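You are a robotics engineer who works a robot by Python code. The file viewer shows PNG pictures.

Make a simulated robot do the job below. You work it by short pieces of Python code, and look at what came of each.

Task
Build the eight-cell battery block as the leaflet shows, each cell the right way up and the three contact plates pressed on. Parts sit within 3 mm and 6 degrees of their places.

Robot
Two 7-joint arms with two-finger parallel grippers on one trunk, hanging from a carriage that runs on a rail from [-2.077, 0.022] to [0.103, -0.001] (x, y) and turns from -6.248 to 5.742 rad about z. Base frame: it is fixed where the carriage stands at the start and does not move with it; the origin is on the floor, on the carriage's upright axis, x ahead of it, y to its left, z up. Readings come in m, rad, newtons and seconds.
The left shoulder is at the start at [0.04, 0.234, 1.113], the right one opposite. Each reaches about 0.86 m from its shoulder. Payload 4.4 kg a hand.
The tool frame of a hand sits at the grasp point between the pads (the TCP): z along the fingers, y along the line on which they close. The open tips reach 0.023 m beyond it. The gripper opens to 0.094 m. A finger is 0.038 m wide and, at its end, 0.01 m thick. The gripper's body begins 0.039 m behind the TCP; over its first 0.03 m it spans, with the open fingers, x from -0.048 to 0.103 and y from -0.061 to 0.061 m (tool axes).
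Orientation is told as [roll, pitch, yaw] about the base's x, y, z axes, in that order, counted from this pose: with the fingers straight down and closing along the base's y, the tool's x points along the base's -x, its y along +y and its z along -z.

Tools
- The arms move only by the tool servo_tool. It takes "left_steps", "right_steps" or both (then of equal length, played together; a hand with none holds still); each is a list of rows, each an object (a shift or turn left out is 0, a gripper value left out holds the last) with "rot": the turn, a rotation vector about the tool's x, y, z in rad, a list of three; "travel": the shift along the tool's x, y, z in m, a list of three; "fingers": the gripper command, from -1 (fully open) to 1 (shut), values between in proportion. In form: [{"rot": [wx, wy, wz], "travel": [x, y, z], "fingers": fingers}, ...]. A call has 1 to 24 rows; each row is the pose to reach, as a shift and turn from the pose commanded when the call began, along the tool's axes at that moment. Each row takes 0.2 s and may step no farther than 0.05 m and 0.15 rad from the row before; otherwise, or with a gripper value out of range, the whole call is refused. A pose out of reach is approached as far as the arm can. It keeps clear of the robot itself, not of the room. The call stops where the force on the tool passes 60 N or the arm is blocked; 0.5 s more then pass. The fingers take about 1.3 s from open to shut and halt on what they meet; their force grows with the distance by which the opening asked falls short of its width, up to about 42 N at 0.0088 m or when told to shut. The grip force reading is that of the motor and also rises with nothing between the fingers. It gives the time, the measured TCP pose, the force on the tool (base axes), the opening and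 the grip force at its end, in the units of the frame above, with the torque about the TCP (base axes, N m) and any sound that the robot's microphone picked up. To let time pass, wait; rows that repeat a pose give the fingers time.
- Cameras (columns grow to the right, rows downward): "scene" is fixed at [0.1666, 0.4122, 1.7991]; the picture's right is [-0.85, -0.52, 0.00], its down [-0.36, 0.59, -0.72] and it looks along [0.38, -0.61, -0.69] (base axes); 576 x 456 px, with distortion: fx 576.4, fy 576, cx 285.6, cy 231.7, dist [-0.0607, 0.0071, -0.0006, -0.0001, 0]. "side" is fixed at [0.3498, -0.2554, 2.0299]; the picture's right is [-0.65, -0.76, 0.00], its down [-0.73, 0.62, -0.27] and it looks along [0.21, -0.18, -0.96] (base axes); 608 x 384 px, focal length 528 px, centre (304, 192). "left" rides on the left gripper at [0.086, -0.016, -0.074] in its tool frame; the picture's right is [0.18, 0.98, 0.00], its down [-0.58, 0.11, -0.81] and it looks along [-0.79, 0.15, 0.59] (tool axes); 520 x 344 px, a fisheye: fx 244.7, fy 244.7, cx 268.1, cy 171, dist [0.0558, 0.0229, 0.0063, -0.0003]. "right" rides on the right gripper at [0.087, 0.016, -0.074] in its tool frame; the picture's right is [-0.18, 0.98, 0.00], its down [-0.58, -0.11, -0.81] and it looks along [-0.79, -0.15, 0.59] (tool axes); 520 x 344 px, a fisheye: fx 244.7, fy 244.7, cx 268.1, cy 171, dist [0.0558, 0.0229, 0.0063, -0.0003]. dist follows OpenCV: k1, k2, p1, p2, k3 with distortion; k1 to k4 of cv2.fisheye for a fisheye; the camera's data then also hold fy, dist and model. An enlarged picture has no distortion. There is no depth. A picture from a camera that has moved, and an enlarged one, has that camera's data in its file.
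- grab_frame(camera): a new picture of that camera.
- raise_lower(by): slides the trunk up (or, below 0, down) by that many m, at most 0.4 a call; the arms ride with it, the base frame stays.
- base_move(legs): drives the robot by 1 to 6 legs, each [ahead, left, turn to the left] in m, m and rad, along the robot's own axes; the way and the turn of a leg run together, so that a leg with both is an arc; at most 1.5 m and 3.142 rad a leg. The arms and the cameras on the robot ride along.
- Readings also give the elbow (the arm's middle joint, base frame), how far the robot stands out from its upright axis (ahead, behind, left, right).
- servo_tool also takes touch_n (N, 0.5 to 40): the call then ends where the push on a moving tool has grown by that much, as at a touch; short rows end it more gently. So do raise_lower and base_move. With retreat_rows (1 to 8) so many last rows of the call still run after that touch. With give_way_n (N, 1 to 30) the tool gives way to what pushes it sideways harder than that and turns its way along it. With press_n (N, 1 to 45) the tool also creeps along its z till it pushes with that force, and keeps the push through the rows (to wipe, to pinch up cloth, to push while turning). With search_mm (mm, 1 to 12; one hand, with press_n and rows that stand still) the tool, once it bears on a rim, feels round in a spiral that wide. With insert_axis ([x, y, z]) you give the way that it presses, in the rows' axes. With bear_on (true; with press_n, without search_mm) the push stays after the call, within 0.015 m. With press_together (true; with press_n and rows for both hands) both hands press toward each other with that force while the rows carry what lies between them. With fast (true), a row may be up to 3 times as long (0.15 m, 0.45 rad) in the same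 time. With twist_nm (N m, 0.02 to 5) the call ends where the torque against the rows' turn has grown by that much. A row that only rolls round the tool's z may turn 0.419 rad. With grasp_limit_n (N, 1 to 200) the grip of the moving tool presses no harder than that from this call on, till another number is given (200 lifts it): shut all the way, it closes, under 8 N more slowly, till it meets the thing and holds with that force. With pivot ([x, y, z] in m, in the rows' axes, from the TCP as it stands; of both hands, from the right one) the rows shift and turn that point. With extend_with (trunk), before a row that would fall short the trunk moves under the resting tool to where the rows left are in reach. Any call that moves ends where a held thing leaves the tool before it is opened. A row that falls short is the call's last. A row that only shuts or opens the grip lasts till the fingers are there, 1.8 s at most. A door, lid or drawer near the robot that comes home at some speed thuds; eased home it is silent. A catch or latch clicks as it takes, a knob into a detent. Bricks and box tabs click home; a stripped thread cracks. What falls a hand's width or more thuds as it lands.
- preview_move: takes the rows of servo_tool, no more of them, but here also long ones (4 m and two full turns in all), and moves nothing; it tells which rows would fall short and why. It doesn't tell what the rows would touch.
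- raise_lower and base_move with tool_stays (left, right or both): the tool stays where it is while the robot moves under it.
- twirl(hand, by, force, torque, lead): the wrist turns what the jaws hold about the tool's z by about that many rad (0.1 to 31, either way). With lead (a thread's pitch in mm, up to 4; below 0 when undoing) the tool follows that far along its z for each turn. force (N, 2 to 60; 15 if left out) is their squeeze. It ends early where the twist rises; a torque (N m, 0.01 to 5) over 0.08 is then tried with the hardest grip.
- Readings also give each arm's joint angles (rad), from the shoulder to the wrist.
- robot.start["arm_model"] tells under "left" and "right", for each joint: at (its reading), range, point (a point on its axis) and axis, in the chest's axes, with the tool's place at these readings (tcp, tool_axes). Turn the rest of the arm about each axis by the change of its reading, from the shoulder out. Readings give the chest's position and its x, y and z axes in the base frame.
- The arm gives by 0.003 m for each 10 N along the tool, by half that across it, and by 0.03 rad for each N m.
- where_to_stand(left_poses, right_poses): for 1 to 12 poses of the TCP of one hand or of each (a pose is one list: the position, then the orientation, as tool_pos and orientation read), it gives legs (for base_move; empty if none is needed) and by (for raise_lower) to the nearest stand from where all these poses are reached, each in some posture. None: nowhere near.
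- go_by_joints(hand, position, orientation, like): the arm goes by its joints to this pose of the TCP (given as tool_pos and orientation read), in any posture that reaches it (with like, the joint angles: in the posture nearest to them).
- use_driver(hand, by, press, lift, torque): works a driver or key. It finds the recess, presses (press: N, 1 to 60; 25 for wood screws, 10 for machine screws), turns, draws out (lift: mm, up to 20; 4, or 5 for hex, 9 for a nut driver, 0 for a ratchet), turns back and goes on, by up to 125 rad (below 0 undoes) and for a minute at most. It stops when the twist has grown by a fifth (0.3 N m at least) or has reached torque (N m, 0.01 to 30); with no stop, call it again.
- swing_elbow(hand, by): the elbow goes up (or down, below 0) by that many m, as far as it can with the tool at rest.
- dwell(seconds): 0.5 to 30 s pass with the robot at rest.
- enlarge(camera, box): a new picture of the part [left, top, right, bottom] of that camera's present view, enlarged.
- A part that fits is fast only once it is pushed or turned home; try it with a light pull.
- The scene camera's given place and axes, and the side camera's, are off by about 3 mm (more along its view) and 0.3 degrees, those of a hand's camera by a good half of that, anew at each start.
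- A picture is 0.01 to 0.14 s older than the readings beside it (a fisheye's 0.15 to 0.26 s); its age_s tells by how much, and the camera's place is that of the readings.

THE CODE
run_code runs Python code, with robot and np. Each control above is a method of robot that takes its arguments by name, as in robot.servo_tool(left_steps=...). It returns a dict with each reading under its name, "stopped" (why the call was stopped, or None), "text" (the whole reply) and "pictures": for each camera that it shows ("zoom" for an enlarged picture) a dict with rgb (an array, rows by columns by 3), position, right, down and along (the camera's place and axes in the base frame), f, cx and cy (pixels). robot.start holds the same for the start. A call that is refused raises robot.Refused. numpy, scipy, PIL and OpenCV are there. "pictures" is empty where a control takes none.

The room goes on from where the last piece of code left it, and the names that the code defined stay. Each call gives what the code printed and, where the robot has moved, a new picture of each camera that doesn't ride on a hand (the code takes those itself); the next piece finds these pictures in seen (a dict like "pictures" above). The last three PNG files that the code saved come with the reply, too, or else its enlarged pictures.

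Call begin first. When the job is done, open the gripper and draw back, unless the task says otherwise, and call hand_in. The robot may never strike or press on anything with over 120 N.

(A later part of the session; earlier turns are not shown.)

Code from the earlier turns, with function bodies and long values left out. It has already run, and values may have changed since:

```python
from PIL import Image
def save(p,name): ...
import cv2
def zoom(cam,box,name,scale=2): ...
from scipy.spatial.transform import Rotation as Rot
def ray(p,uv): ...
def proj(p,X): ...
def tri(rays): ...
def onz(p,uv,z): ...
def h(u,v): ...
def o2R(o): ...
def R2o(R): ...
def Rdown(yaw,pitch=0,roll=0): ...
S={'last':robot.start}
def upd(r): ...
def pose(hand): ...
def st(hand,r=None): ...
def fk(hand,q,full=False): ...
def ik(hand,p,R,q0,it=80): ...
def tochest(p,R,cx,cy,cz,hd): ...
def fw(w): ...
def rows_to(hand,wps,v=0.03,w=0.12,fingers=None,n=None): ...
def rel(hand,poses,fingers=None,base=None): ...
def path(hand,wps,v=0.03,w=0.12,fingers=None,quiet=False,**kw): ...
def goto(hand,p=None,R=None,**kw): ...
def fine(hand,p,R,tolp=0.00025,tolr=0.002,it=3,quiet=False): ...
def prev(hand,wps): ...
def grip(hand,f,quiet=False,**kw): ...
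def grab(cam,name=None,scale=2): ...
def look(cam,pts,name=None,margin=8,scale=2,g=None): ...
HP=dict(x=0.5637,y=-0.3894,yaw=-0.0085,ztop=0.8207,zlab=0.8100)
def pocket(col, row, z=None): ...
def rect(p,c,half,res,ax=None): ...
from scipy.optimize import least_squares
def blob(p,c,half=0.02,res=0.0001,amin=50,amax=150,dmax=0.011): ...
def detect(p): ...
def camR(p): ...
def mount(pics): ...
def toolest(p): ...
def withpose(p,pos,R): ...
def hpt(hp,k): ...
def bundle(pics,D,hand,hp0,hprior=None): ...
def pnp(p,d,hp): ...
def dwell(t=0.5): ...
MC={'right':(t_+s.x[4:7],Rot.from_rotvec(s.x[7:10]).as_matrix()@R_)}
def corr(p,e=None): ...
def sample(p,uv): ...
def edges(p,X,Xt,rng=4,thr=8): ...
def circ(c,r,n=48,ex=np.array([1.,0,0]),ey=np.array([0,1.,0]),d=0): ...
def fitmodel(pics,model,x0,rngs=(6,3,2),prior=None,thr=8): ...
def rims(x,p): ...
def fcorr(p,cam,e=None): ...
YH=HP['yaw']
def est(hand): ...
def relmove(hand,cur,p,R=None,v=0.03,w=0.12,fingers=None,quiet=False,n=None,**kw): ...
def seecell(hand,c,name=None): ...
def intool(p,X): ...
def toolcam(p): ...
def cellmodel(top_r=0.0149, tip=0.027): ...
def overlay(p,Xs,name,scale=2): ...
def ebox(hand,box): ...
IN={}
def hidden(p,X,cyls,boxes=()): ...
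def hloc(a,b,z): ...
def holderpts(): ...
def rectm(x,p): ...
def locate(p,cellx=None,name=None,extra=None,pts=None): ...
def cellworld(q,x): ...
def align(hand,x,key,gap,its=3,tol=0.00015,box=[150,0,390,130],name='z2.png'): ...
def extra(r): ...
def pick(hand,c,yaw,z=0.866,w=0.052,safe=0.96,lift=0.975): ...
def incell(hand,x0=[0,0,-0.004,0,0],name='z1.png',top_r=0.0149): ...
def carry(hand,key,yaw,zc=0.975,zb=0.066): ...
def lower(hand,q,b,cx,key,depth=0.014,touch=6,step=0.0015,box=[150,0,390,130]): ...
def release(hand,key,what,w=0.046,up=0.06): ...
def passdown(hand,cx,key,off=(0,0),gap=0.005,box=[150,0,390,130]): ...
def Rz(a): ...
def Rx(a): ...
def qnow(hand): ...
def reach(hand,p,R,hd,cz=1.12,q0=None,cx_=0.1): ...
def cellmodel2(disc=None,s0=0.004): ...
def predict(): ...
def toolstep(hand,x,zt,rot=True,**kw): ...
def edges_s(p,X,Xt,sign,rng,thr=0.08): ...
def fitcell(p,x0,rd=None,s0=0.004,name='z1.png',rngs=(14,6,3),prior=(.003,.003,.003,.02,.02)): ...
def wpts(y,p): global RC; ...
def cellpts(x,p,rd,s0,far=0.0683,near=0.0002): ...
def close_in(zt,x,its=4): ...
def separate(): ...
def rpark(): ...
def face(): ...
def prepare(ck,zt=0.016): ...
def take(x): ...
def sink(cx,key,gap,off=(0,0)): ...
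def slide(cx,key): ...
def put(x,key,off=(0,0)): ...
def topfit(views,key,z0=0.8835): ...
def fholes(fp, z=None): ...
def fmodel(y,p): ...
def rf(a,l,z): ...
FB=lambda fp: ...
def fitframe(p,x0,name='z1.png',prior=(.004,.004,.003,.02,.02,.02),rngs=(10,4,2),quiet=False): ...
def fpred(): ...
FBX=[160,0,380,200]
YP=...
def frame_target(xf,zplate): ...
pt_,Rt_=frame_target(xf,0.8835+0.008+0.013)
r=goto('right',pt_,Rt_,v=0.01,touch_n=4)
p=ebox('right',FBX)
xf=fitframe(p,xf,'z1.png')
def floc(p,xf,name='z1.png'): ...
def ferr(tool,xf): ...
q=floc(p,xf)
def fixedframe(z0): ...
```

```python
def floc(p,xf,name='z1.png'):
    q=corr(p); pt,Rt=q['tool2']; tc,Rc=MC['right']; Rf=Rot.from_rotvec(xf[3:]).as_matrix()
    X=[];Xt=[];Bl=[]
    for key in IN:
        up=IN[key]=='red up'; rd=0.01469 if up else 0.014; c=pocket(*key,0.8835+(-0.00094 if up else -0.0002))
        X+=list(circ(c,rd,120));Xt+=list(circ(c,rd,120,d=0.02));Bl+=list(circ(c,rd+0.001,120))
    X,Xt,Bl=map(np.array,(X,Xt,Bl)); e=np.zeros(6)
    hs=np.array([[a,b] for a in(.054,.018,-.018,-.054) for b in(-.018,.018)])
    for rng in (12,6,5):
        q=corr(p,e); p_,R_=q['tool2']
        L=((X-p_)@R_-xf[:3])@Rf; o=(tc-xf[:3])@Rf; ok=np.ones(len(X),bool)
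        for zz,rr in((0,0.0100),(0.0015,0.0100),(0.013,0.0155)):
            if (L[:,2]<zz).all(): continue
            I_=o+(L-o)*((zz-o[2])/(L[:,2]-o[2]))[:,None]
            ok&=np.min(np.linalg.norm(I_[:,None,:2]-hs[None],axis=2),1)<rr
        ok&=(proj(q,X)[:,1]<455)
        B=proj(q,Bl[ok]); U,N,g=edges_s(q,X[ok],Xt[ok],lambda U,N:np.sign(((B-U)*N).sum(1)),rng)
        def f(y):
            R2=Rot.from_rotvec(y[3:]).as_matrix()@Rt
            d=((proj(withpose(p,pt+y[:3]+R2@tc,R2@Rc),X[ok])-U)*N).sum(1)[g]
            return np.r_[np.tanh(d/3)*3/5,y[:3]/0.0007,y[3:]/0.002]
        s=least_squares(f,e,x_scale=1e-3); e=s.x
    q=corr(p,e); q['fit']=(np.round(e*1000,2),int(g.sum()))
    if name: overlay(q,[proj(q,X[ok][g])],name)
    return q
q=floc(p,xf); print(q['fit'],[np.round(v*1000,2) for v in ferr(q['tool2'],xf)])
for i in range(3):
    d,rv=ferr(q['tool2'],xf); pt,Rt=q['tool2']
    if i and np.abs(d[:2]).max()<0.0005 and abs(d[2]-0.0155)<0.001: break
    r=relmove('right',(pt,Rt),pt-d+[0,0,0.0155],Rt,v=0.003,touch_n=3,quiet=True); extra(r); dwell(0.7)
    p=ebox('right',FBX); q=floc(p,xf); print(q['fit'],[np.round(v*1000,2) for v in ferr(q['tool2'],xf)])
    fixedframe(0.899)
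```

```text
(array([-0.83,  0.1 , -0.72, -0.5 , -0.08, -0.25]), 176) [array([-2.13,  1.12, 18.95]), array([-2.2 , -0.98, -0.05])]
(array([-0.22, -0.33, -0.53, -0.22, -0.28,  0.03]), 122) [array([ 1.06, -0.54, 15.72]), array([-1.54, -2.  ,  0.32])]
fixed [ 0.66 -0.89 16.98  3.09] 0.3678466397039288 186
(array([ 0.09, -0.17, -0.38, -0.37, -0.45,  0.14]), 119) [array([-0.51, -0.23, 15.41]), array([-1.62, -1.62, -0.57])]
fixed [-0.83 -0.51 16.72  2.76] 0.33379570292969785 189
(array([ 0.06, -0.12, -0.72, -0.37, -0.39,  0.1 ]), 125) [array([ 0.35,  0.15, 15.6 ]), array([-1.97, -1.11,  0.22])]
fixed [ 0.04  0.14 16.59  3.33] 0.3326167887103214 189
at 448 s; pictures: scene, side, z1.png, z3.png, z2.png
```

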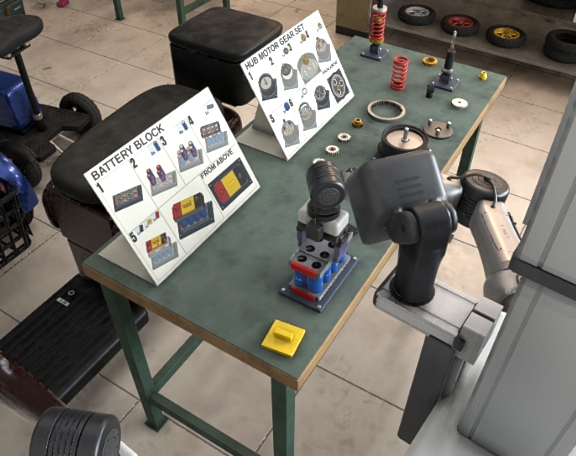

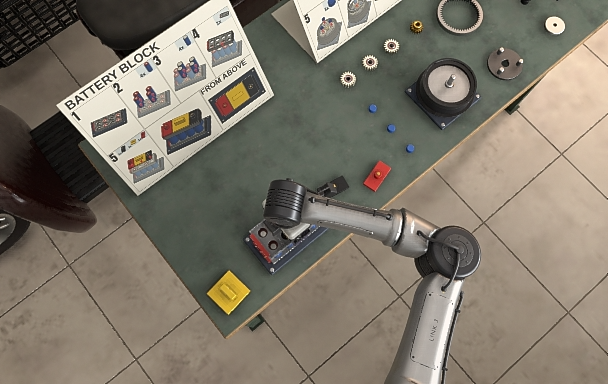

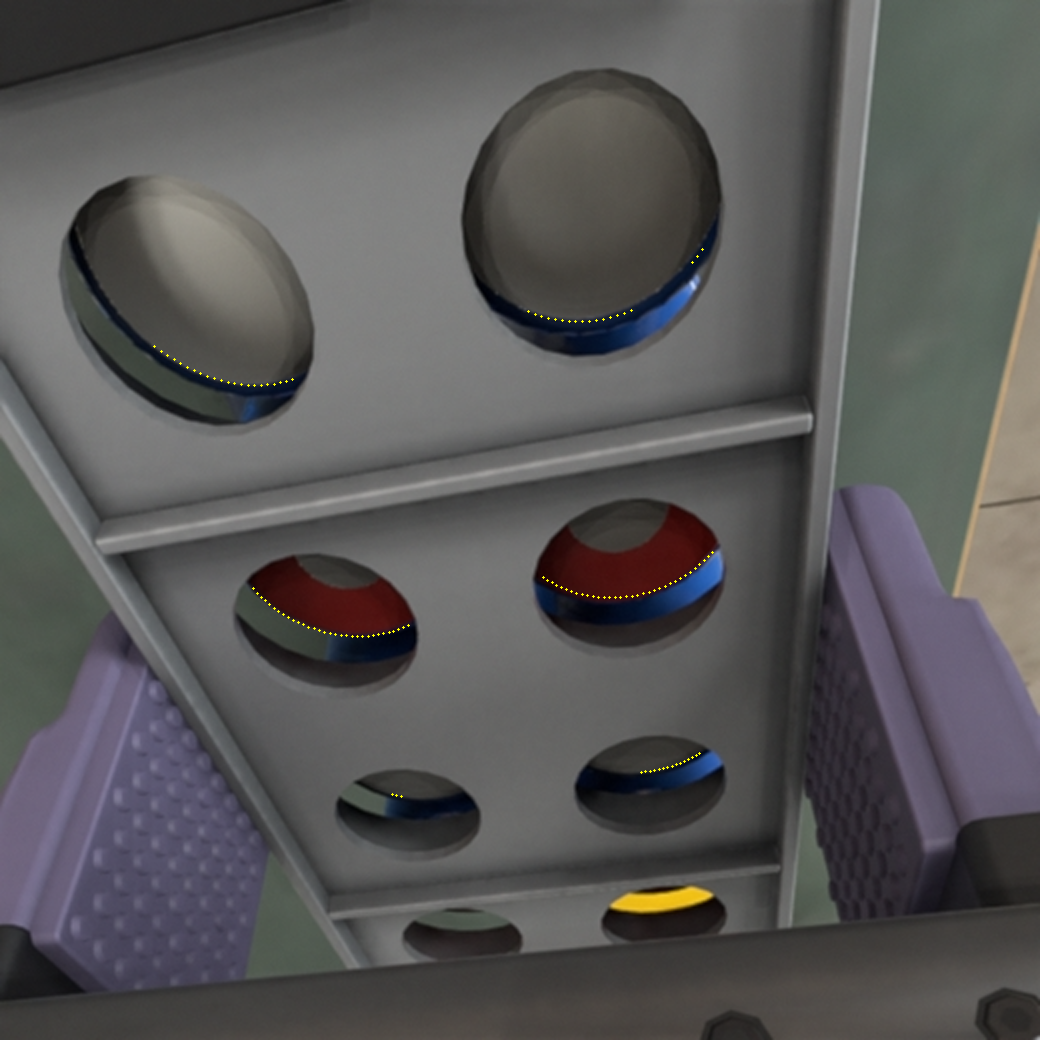

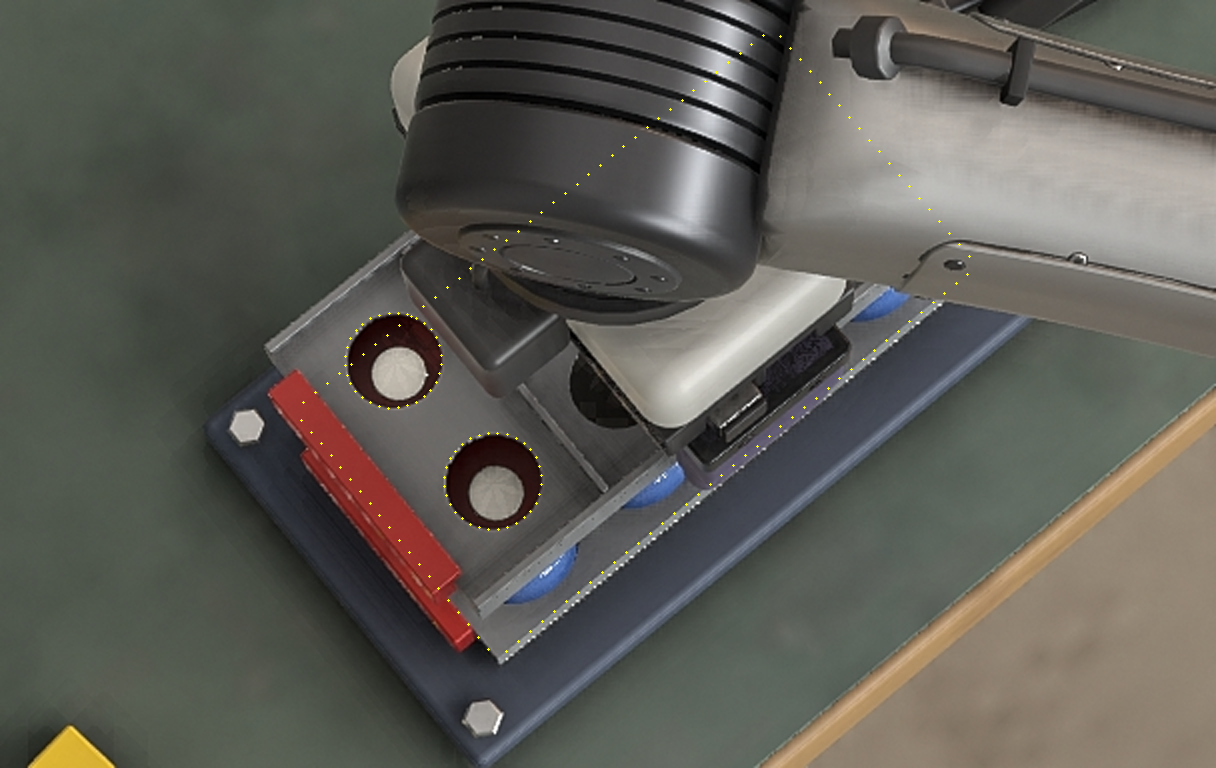

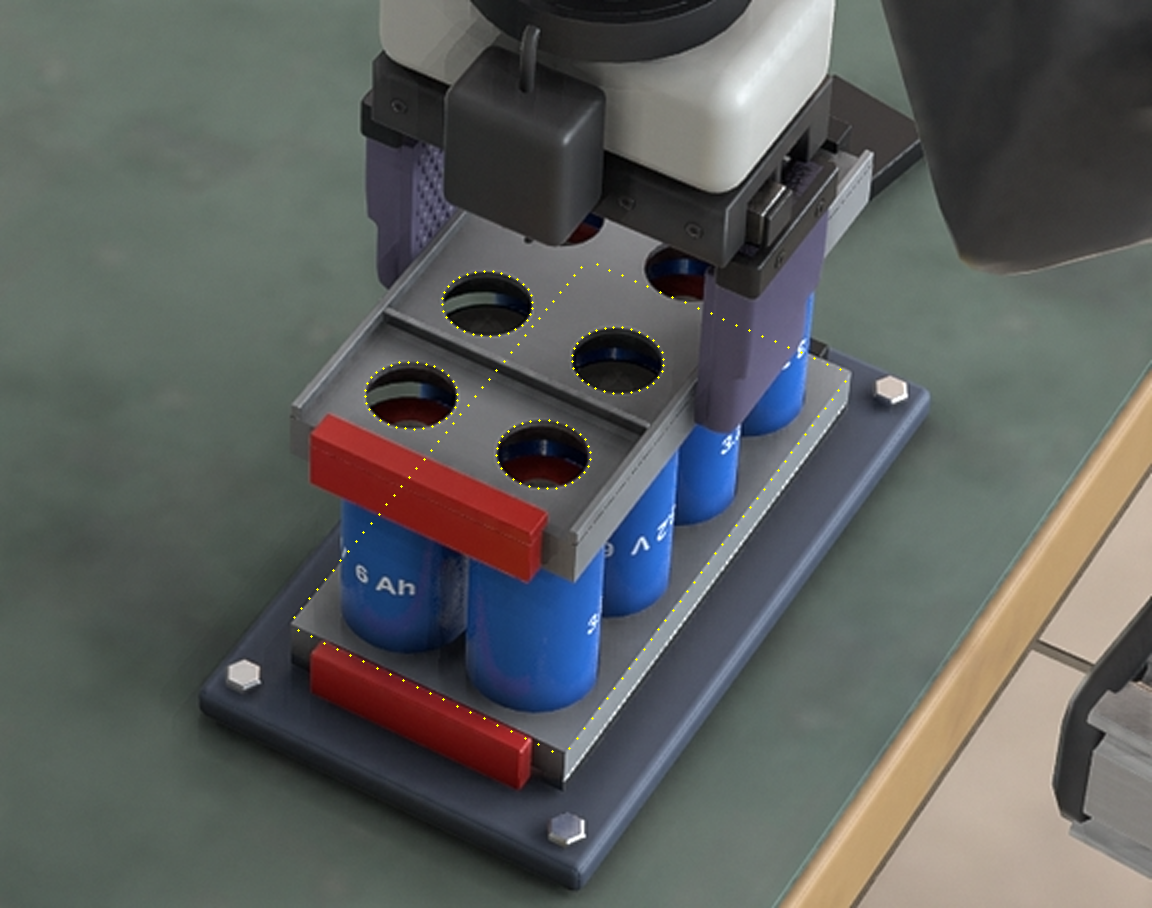

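```python
pt,Rt=q['tool2']
rows=[(pt+[-0.0002,-0.0001,-0.001*i],Rt) for i in range(1,19)]
r=upd(robot.servo_tool(right_steps=rel('right',rows,base=(pt,Rt)),touch_n=8)); st('right'); extra(r)
r=dwell(0.7); print(r['right_mean force'],r['right_torque'])
p=ebox('right',FBX); xf2=fitframe(p,xf,'z1.png'); print([np.round(v*1000,2) for v in ferr(toolest(p),xf2)])
fixedframe(0.8835+ferr(toolest(p),xf2)[0][2]+0.0005)
```

```text
right t 452.2 pos [ 0.559  -0.3908  0.8993] ori [ 0.004 -0.003  1.558] F [0.1, 0.2, 0.0] T [0.02, 0.03, 0.04] w 0.0776 gf 42.0 stop stopped in row 18 (right hand): the force on the tool changed by as much as was asked; the commanded pose now lies on the row's line, as far along as the tool got
>> stopped in row 18 (right hand): the force on the tool changed by as much as was asked; the commanded pose now lies on the row's line, as far along as the tool got
[0.02, -0.65, 0.15] [-0.05, 0.06, 0.03]
frame in tool [-0.84 -0.47 13.4   4.04  3.09 -0.26] 0.23 132
[array([0.39, 1.22, 2.96]), array([ 0.96, -5.73,  0.74])]
fixed [-0.4   0.21  3.73  1.45] 0.30719957691155264 193
at 453 s; pictures: scene, side, z1.png, z3.png, z2.png
```

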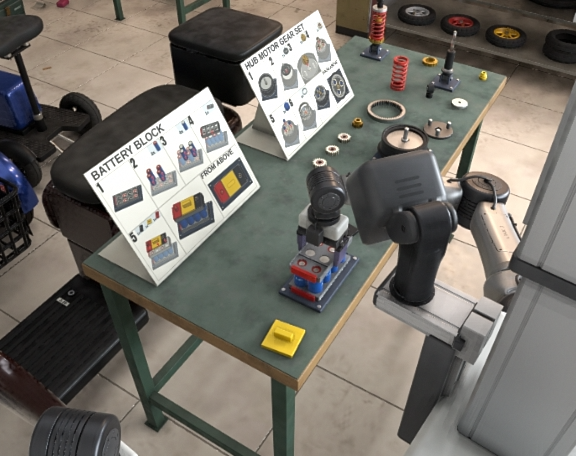

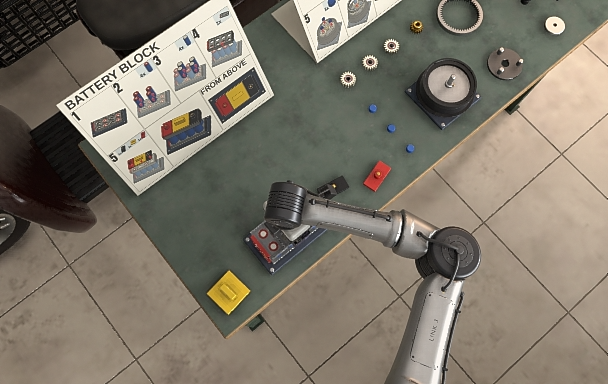

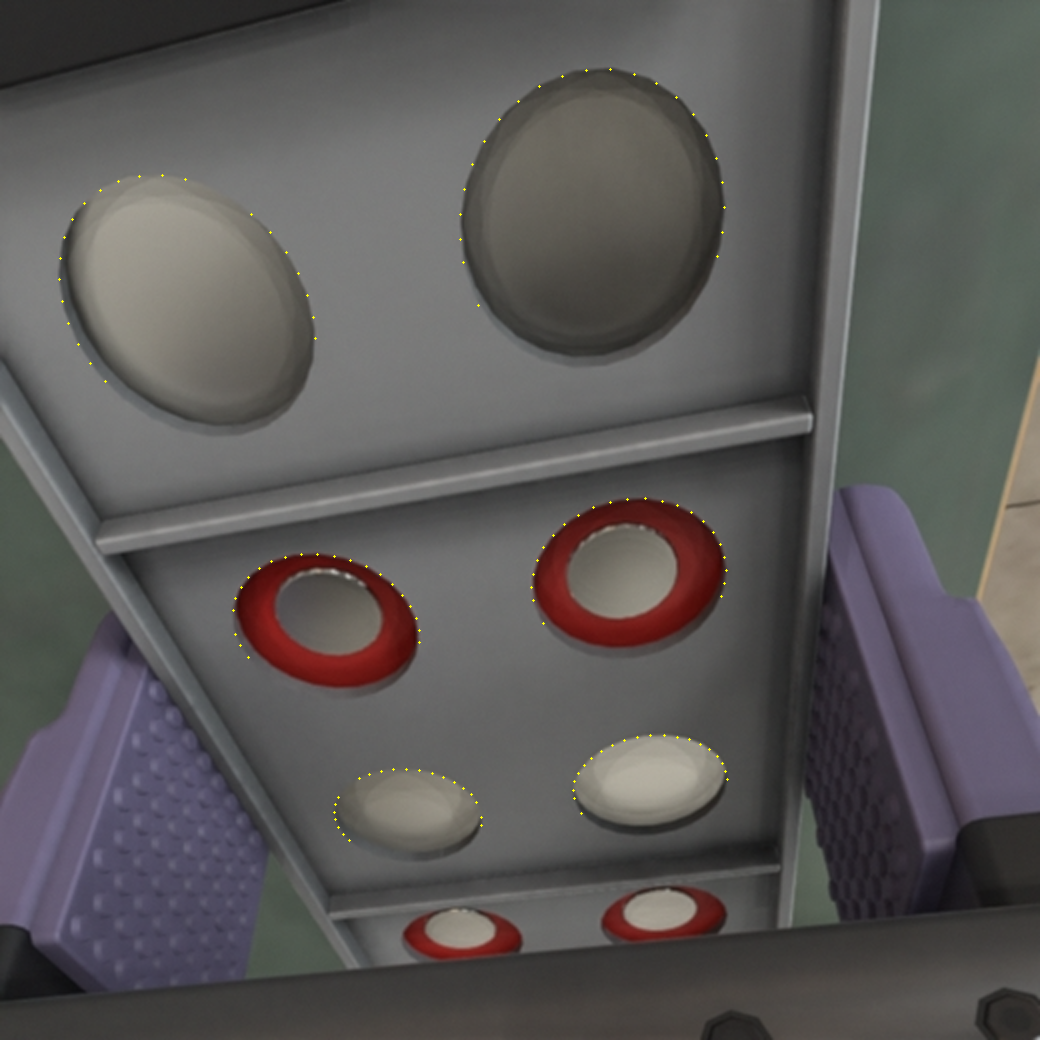

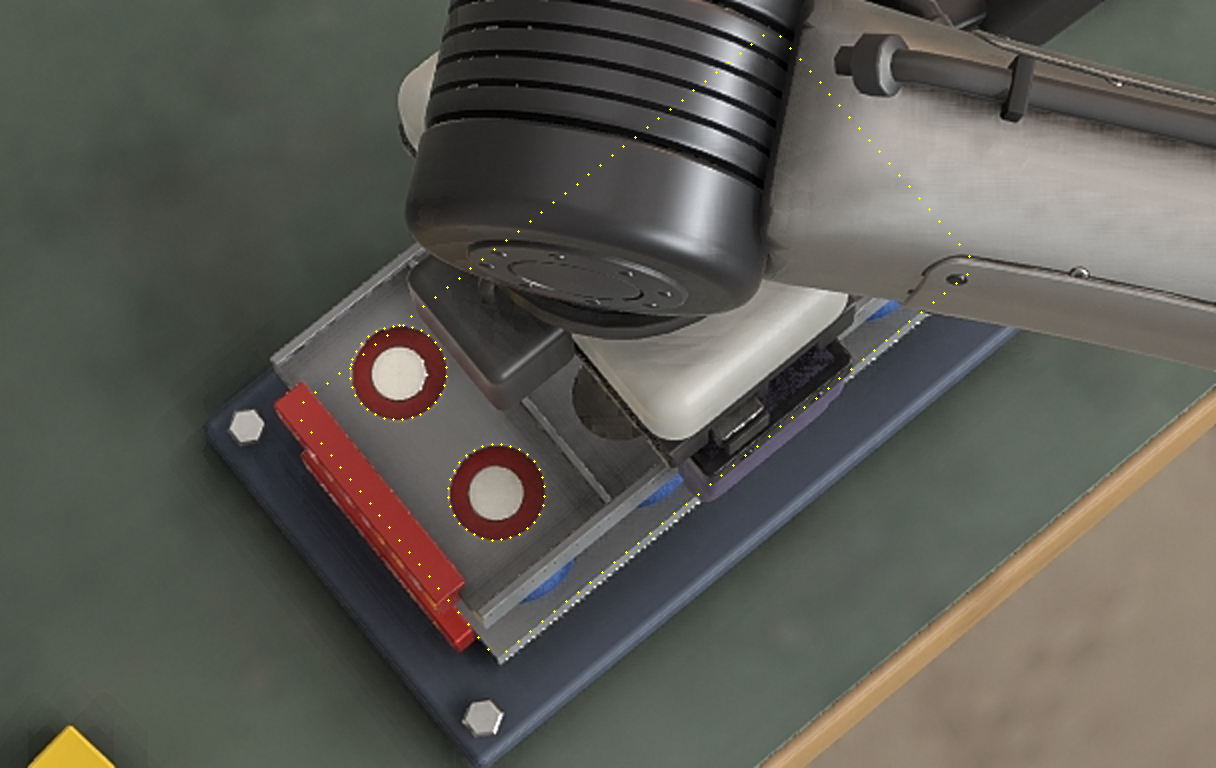

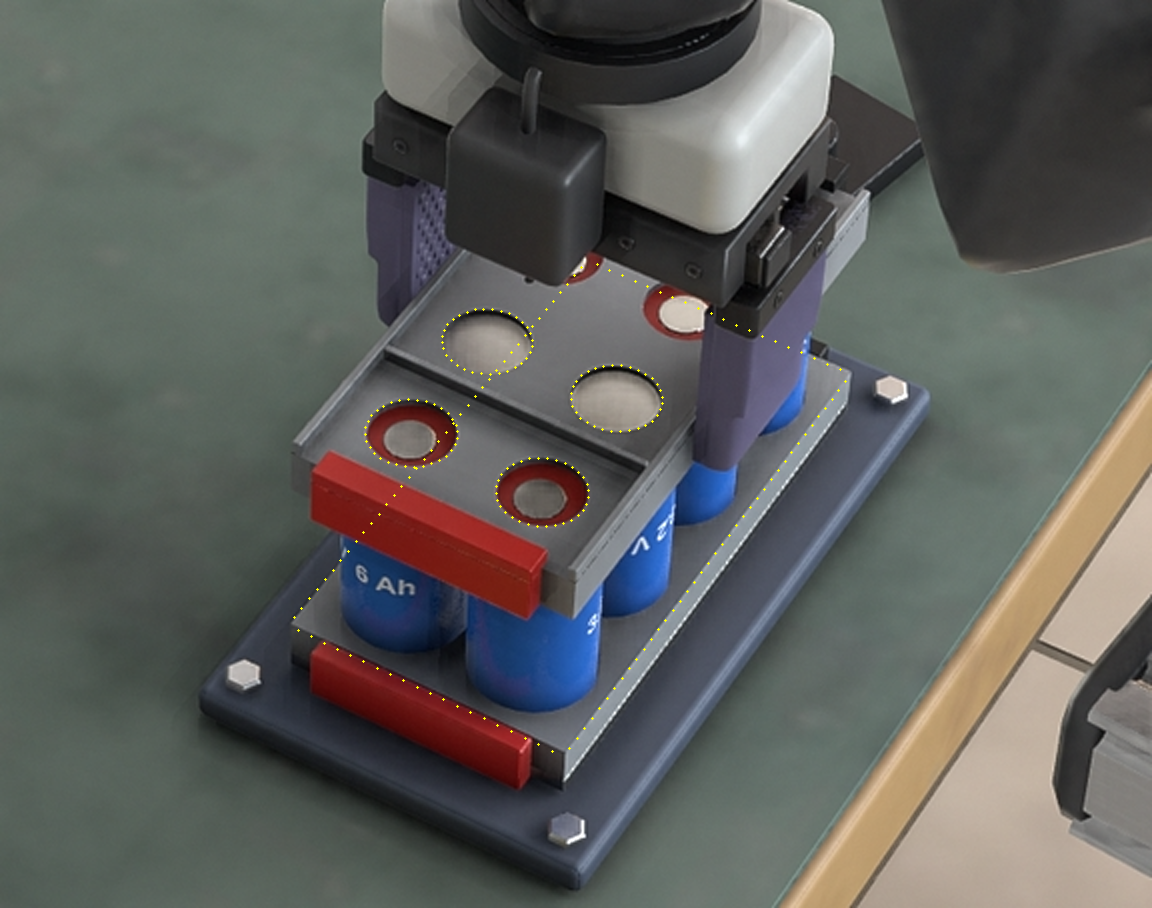

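```python
for F in (15,28):
    r=upd(robot.servo_tool(right_steps=[{}]*6,press_n=F)); st('right'); extra(r)
    r=dwell(0.5); extra(r)
    p=ebox('right',FBX); xf2=fitframe(p,xf,'z1.png'); print([np.round(v*1000,2) for v in ferr(toolest(p),xf2)])
    fixedframe(0.8835+ferr(toolest(p),xf2)[0][2]+0.0005)
```

```text
right t 454.4 pos [ 0.5601 -0.392   0.8991] ori [ 0.004 -0.004  1.559] F [-2.5, 0.9, 15.7] T [-0.18, 0.37, -0.04] w 0.0776 gf 41.3 stop None
frame in tool [-0.84 -0.47 13.4   4.17  3.27 -0.21] 0.23 131
[array([0.73, 0.21, 1.67]), array([ 0.09,  0.54, -0.73])]
fixed [ 0.18 -0.13  3.26  4.1 ] 0.39638444970505576 186
right t 456.4 pos [ 0.5589 -0.3914  0.8983] ori [ 0.004 -0.004  1.559] F [-5.4, 2.6, 29.3] T [-0.18, 0.51, -0.03] w 0.0776 gf 42.4 stop None
frame in tool [-0.84 -0.45 13.4   3.93  3.29 -0.31] 0.23 131
[array([0.21, 0.53, 1.27]), array([ 0.17,  0.83, -0.64])]
fixed [ 0.26 -0.16  3.26  3.92] 0.35411613559227784 187
at 457 s; pictures: scene, side, z1.png, z3.png, z2.png
```

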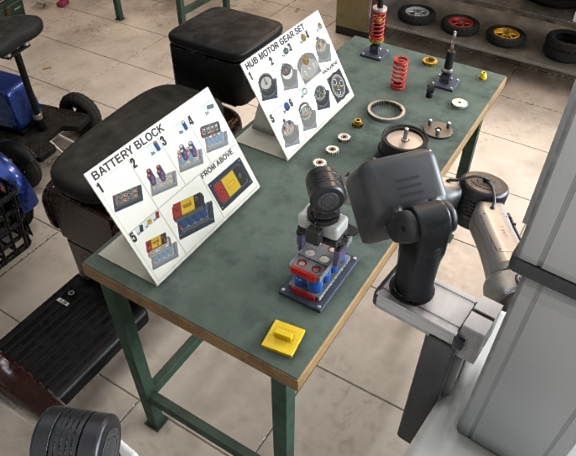

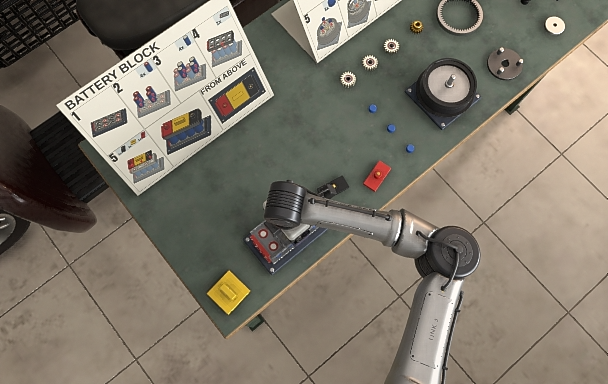

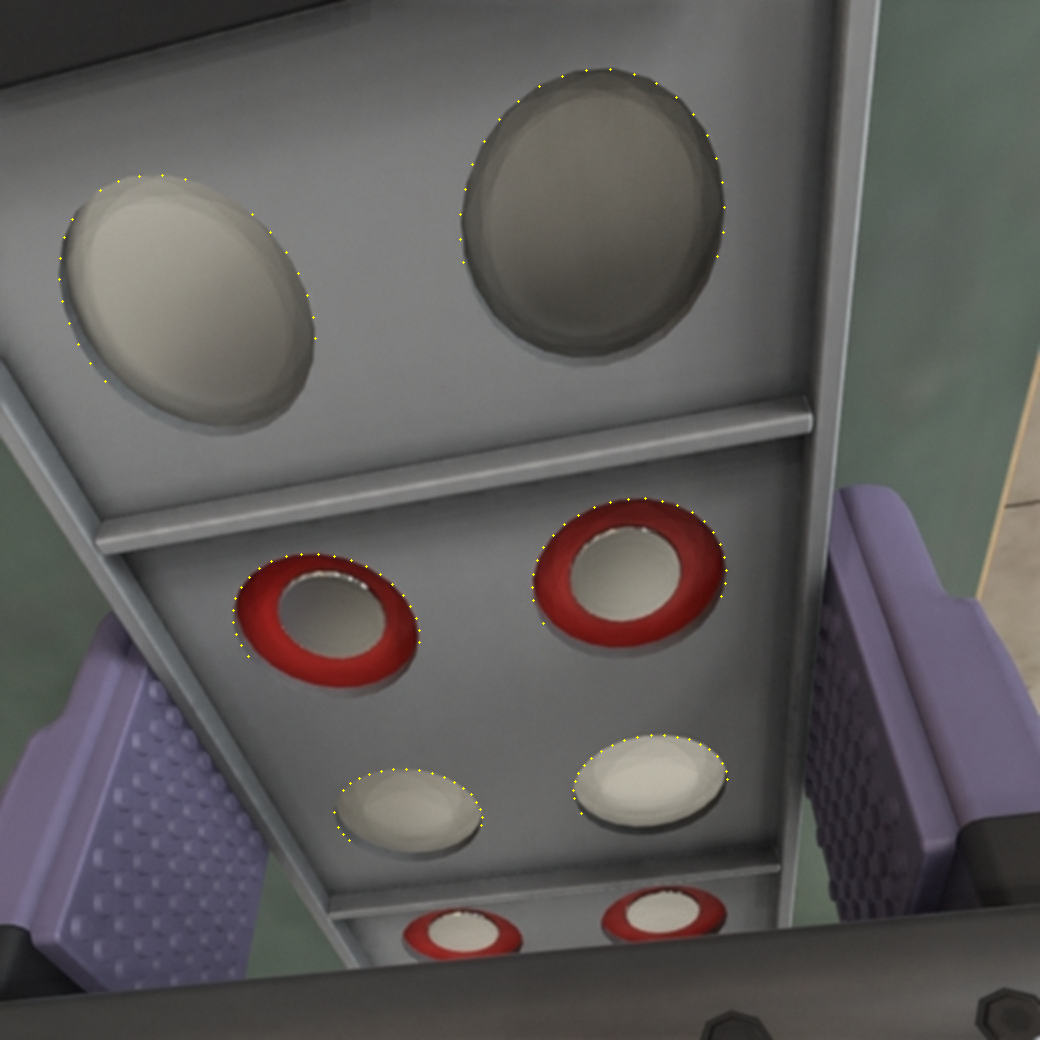

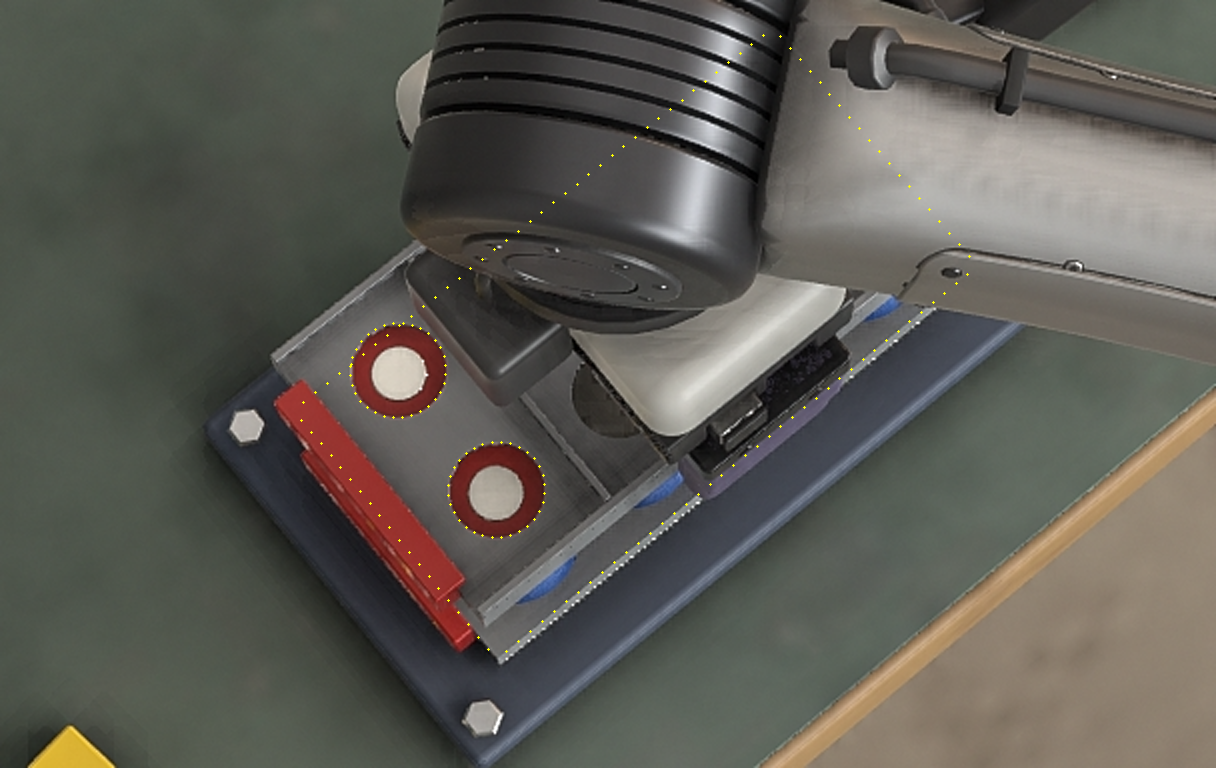

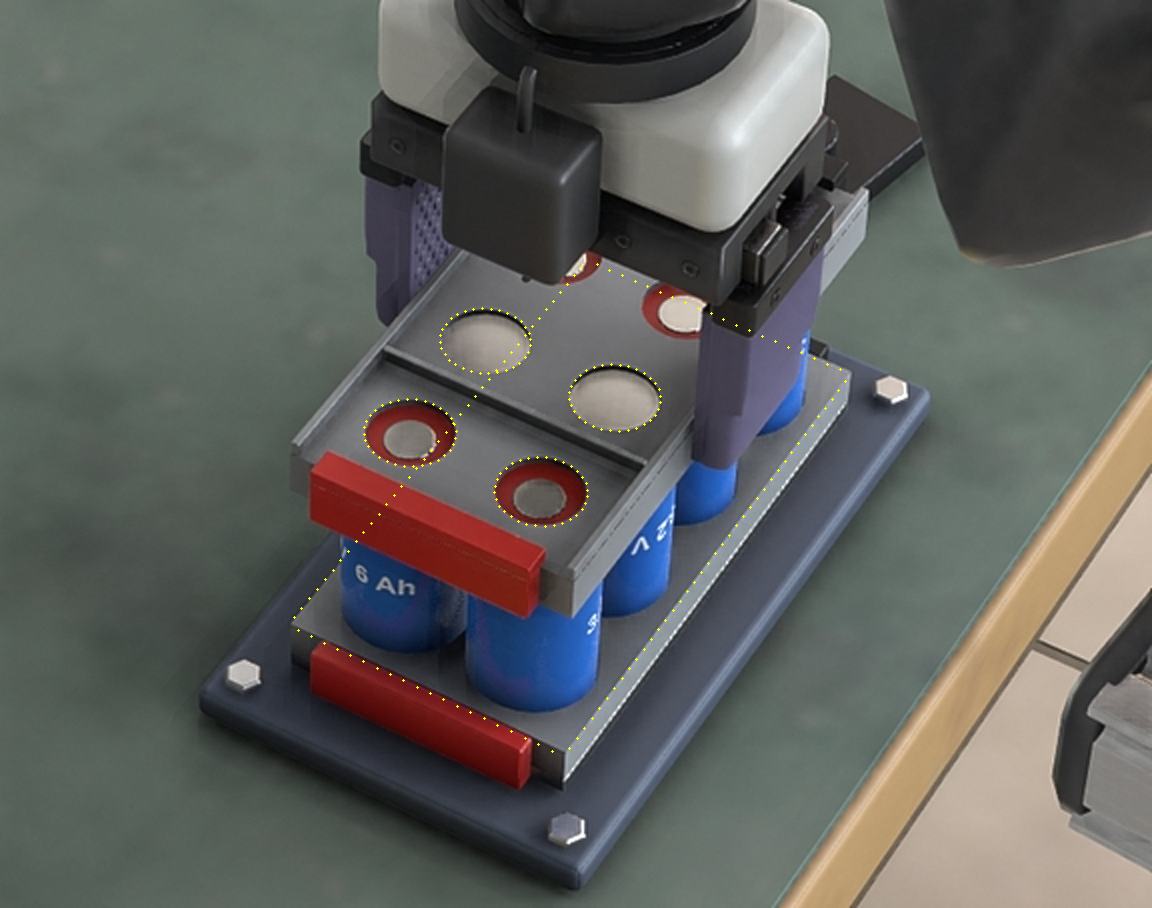

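```python
def unload(hand,tol=2.5):
    for i in range(5):
        fz=S['last'][hand+'_ft_force'][2]
        if fz<tol: break
        r=upd(robot.servo_tool(**{hand+'_steps':[{'travel':[0,0,-0.00027*fz*k/3]} for k in (1,2,3)]})); extra(r)
    st(hand)
unload('right')
r=grip('right',-1); extra(r)
r=relmove('right',pose('right'),pose('right')[0]+[0,0,0.06],v=0.01); extra(r)
FV=[]
for p_,yaw in [([0.558,-0.42,0.975],1.56),([0.53,-0.39,0.97],0.0),([0.545,-0.37,0.975],-0.8)]:
    r=goto('right',p_,Rdown(yaw)); extra(r); dwell(0.8)
    FV.append(corr(look('right',[hloc(a,b,0.886) for a in(-.04,.04) for b in(-.083,.083)])))
Image.fromarray(np.hstack([v['rgb'] for v in FV])).save('z1.png')
zoom('side',[310,150,400,210],'z2.png'); zoom('side',[200,262,262,322],'z3.png');
```

```text
right t 459.8 pos [ 0.559  -0.3914  0.9007] ori [-0.003 -0.005  1.558] F [1.1, -1.3, -0.1] T [-0.07, 0.03, 0.01] w 0.0776 gf 41.6 stop None
right t 460.8 pos [ 0.559  -0.3914  0.9009] ori [ 0.    -0.006  1.559] F [0.2, 0.4, -0.5] T [-0.02, -0.02, -0.02] w 0.0937 gf 0.0 stop None
right t 462.6 pos [ 0.5585 -0.3921  0.9609] ori [-0.003 -0.006  1.56 ] F [0.5, -0.1, 0.5] T [0.0, 0.0, 0.04] w 0.0937 gf 0.1 stop None
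right t 463.4 pos [ 0.5585 -0.4201  0.9744] ori [ 0.007 -0.001  1.561] F [0.2, 0.5, -0.5] T [0.0, 0.04, 0.01] w 0.0937 gf 0.0 stop None
right t 467.3 pos [ 0.5301 -0.3892  0.9702] ori [-0.004 -0.002 -0.005] F [-0.3, 0.1, 0.9] T [-0.01, 0.02, 0.01] w 0.0937 gf 0.1 stop None
right t 470.0 pos [ 0.5449 -0.3699  0.9739] ori [ 0.    -0.002 -0.802] F [0.1, 0.0, 0.7] T [0.0, -0.02, 0.02] w 0.0937 gf 0.0 stop None
at 471 s; pictures: scene, side, z1.png, z2.png, z3.png
```

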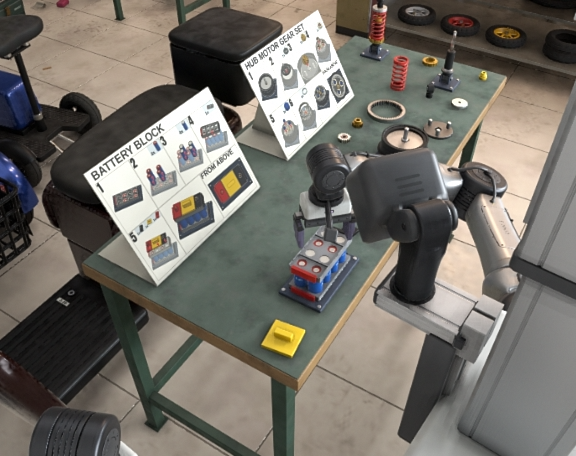

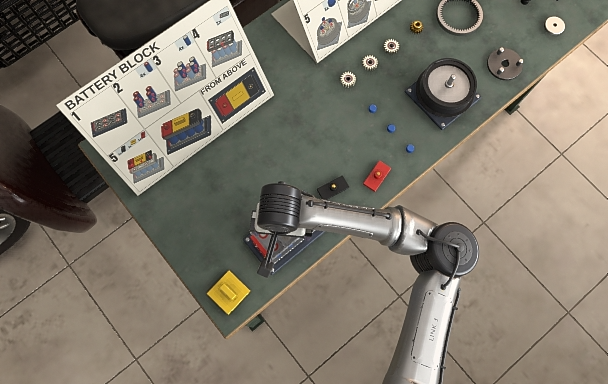

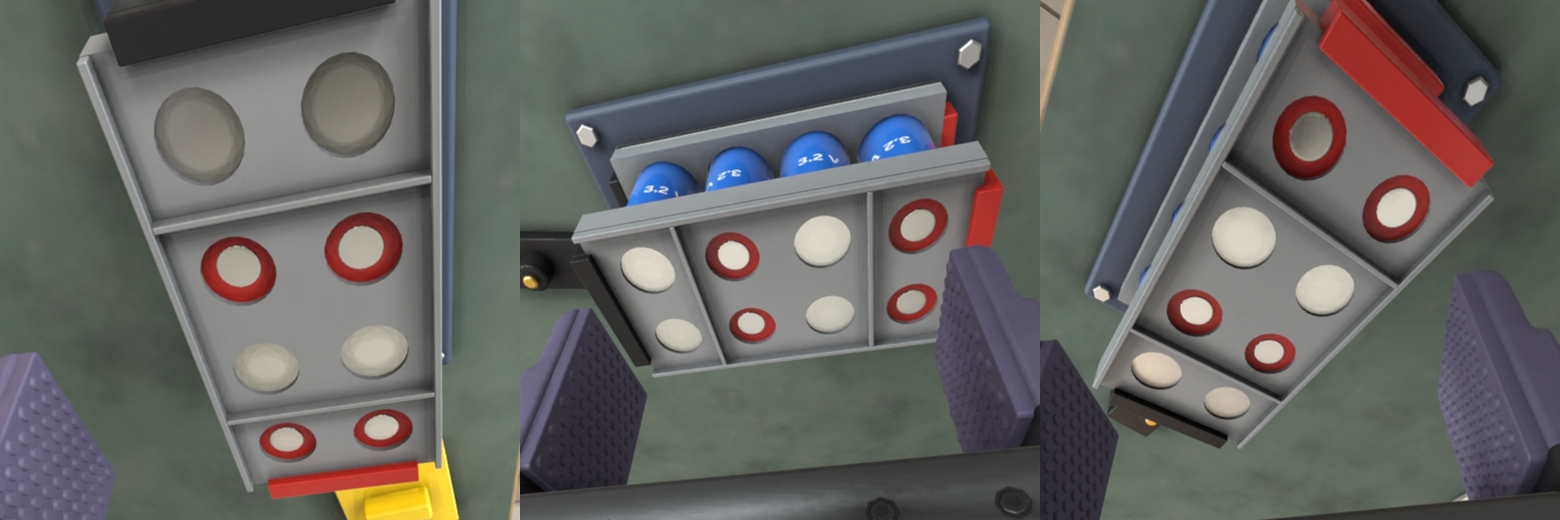

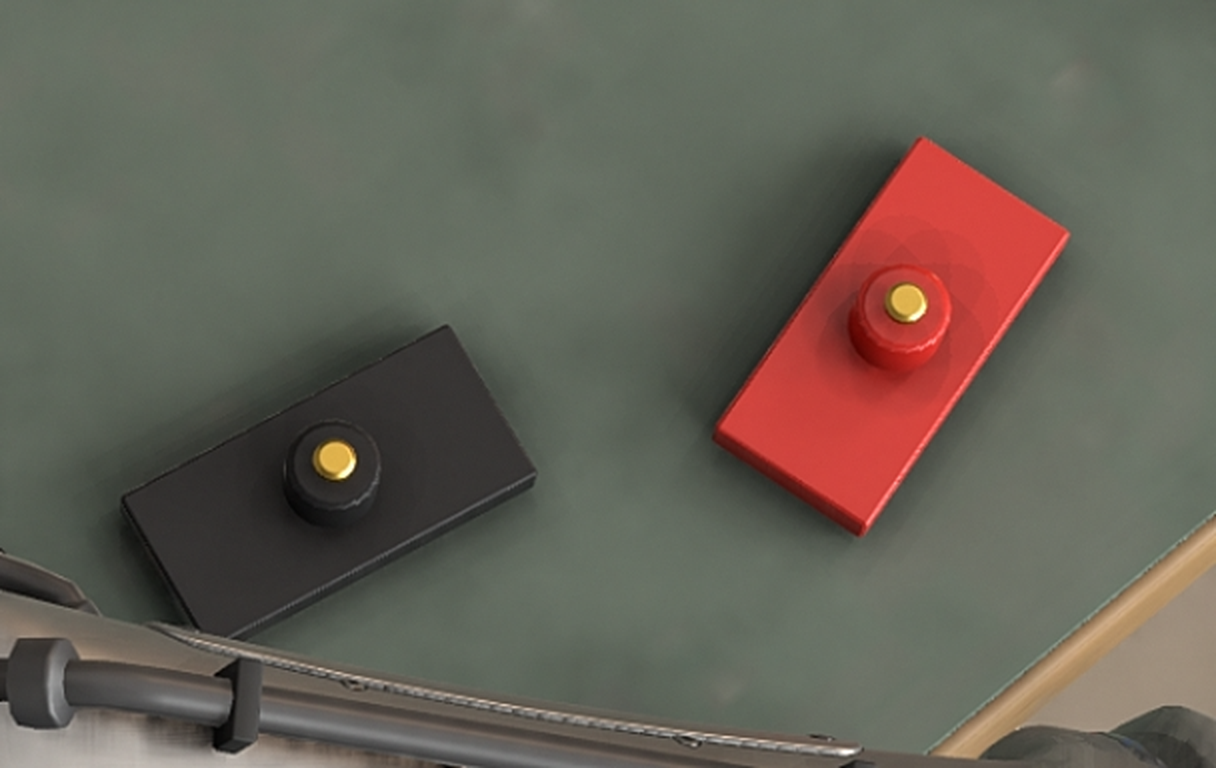

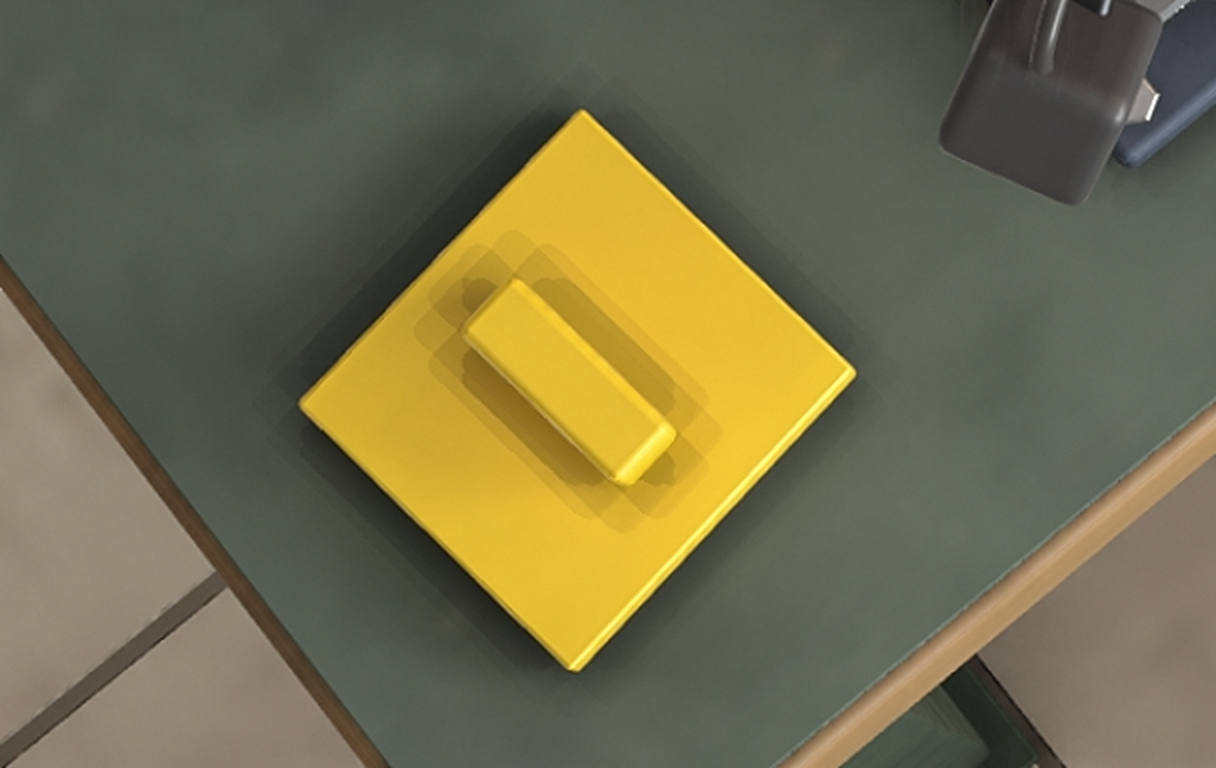

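```python
for v in FV:
    y,res_,n=fitmodel([v],fmodel,[HP['x'],HP['y'],0.8858,YH,0.011],rngs=(8,3,2),prior=[.002,.002,.001,.01,.0002]); print(y,res_,n)
FQ,res_,n=fitmodel(FV,fmodel,[HP['x'],HP['y'],0.8858,YH,0.011],rngs=(8,4,3)); print(FQ,res_)
def rectview(p,c,z,half,name,res=0.00018,yaw=YH):
    ex=np.array([np.cos(yaw),np.sin(yaw),0]);ey=np.array([-np.sin(yaw),np.cos(yaw),0])
    im,X=rect(p,[c[0],c[1],z],half,res,(ex,ey)); im=im.copy(); n=len(im)
    for k in range(-int(half*100),int(half*100)+1):
        i=int(round((n-1)/2+k*0.01/res))
        cv2.line(im,(i,0),(i,12),(255,255,0),1);cv2.line(im,(0,i),(12,i),(255,255,0),1)
    Image.fromarray(im).save(name); return n
print(rectview(FV[1],FQ,FQ[2]+0.004,0.09,'z1.png'))
print(rectview(FV[0],FQ,FQ[2]+0.004,0.09,'z2.png'))
goto('right',[0.53,-0.55,0.93],Rdown(-0.3)); dwell(0.8)
vb=corr(look('right',circ([0.571,-0.5416,0.81],0.045,8),'z3.png',margin=3))
```

```text
[ 0.5591 -0.3906  0.886  -0.0105  0.0109] 0.12477843438163383 178
[ 0.5593 -0.3909  0.8859 -0.0117  0.0108] 0.2290739622536013 183
[ 0.5589 -0.391   0.8853 -0.0116  0.0109] 0.16649043885831233 182
[ 0.5589 -0.3907  0.8858 -0.0105  0.0107] 0.6797185690596753
1000
1000
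right t 472.6 pos [ 0.5283 -0.5503  0.9276] ori [ 0.006  0.003 -0.303] F [-0.3, -0.6, 0.5] T [-0.01, -0.02, 0.03] w 0.0937 gf 0.1 stop None
at 473 s; pictures: scene, side, z1.png, z2.png, z3.png
```

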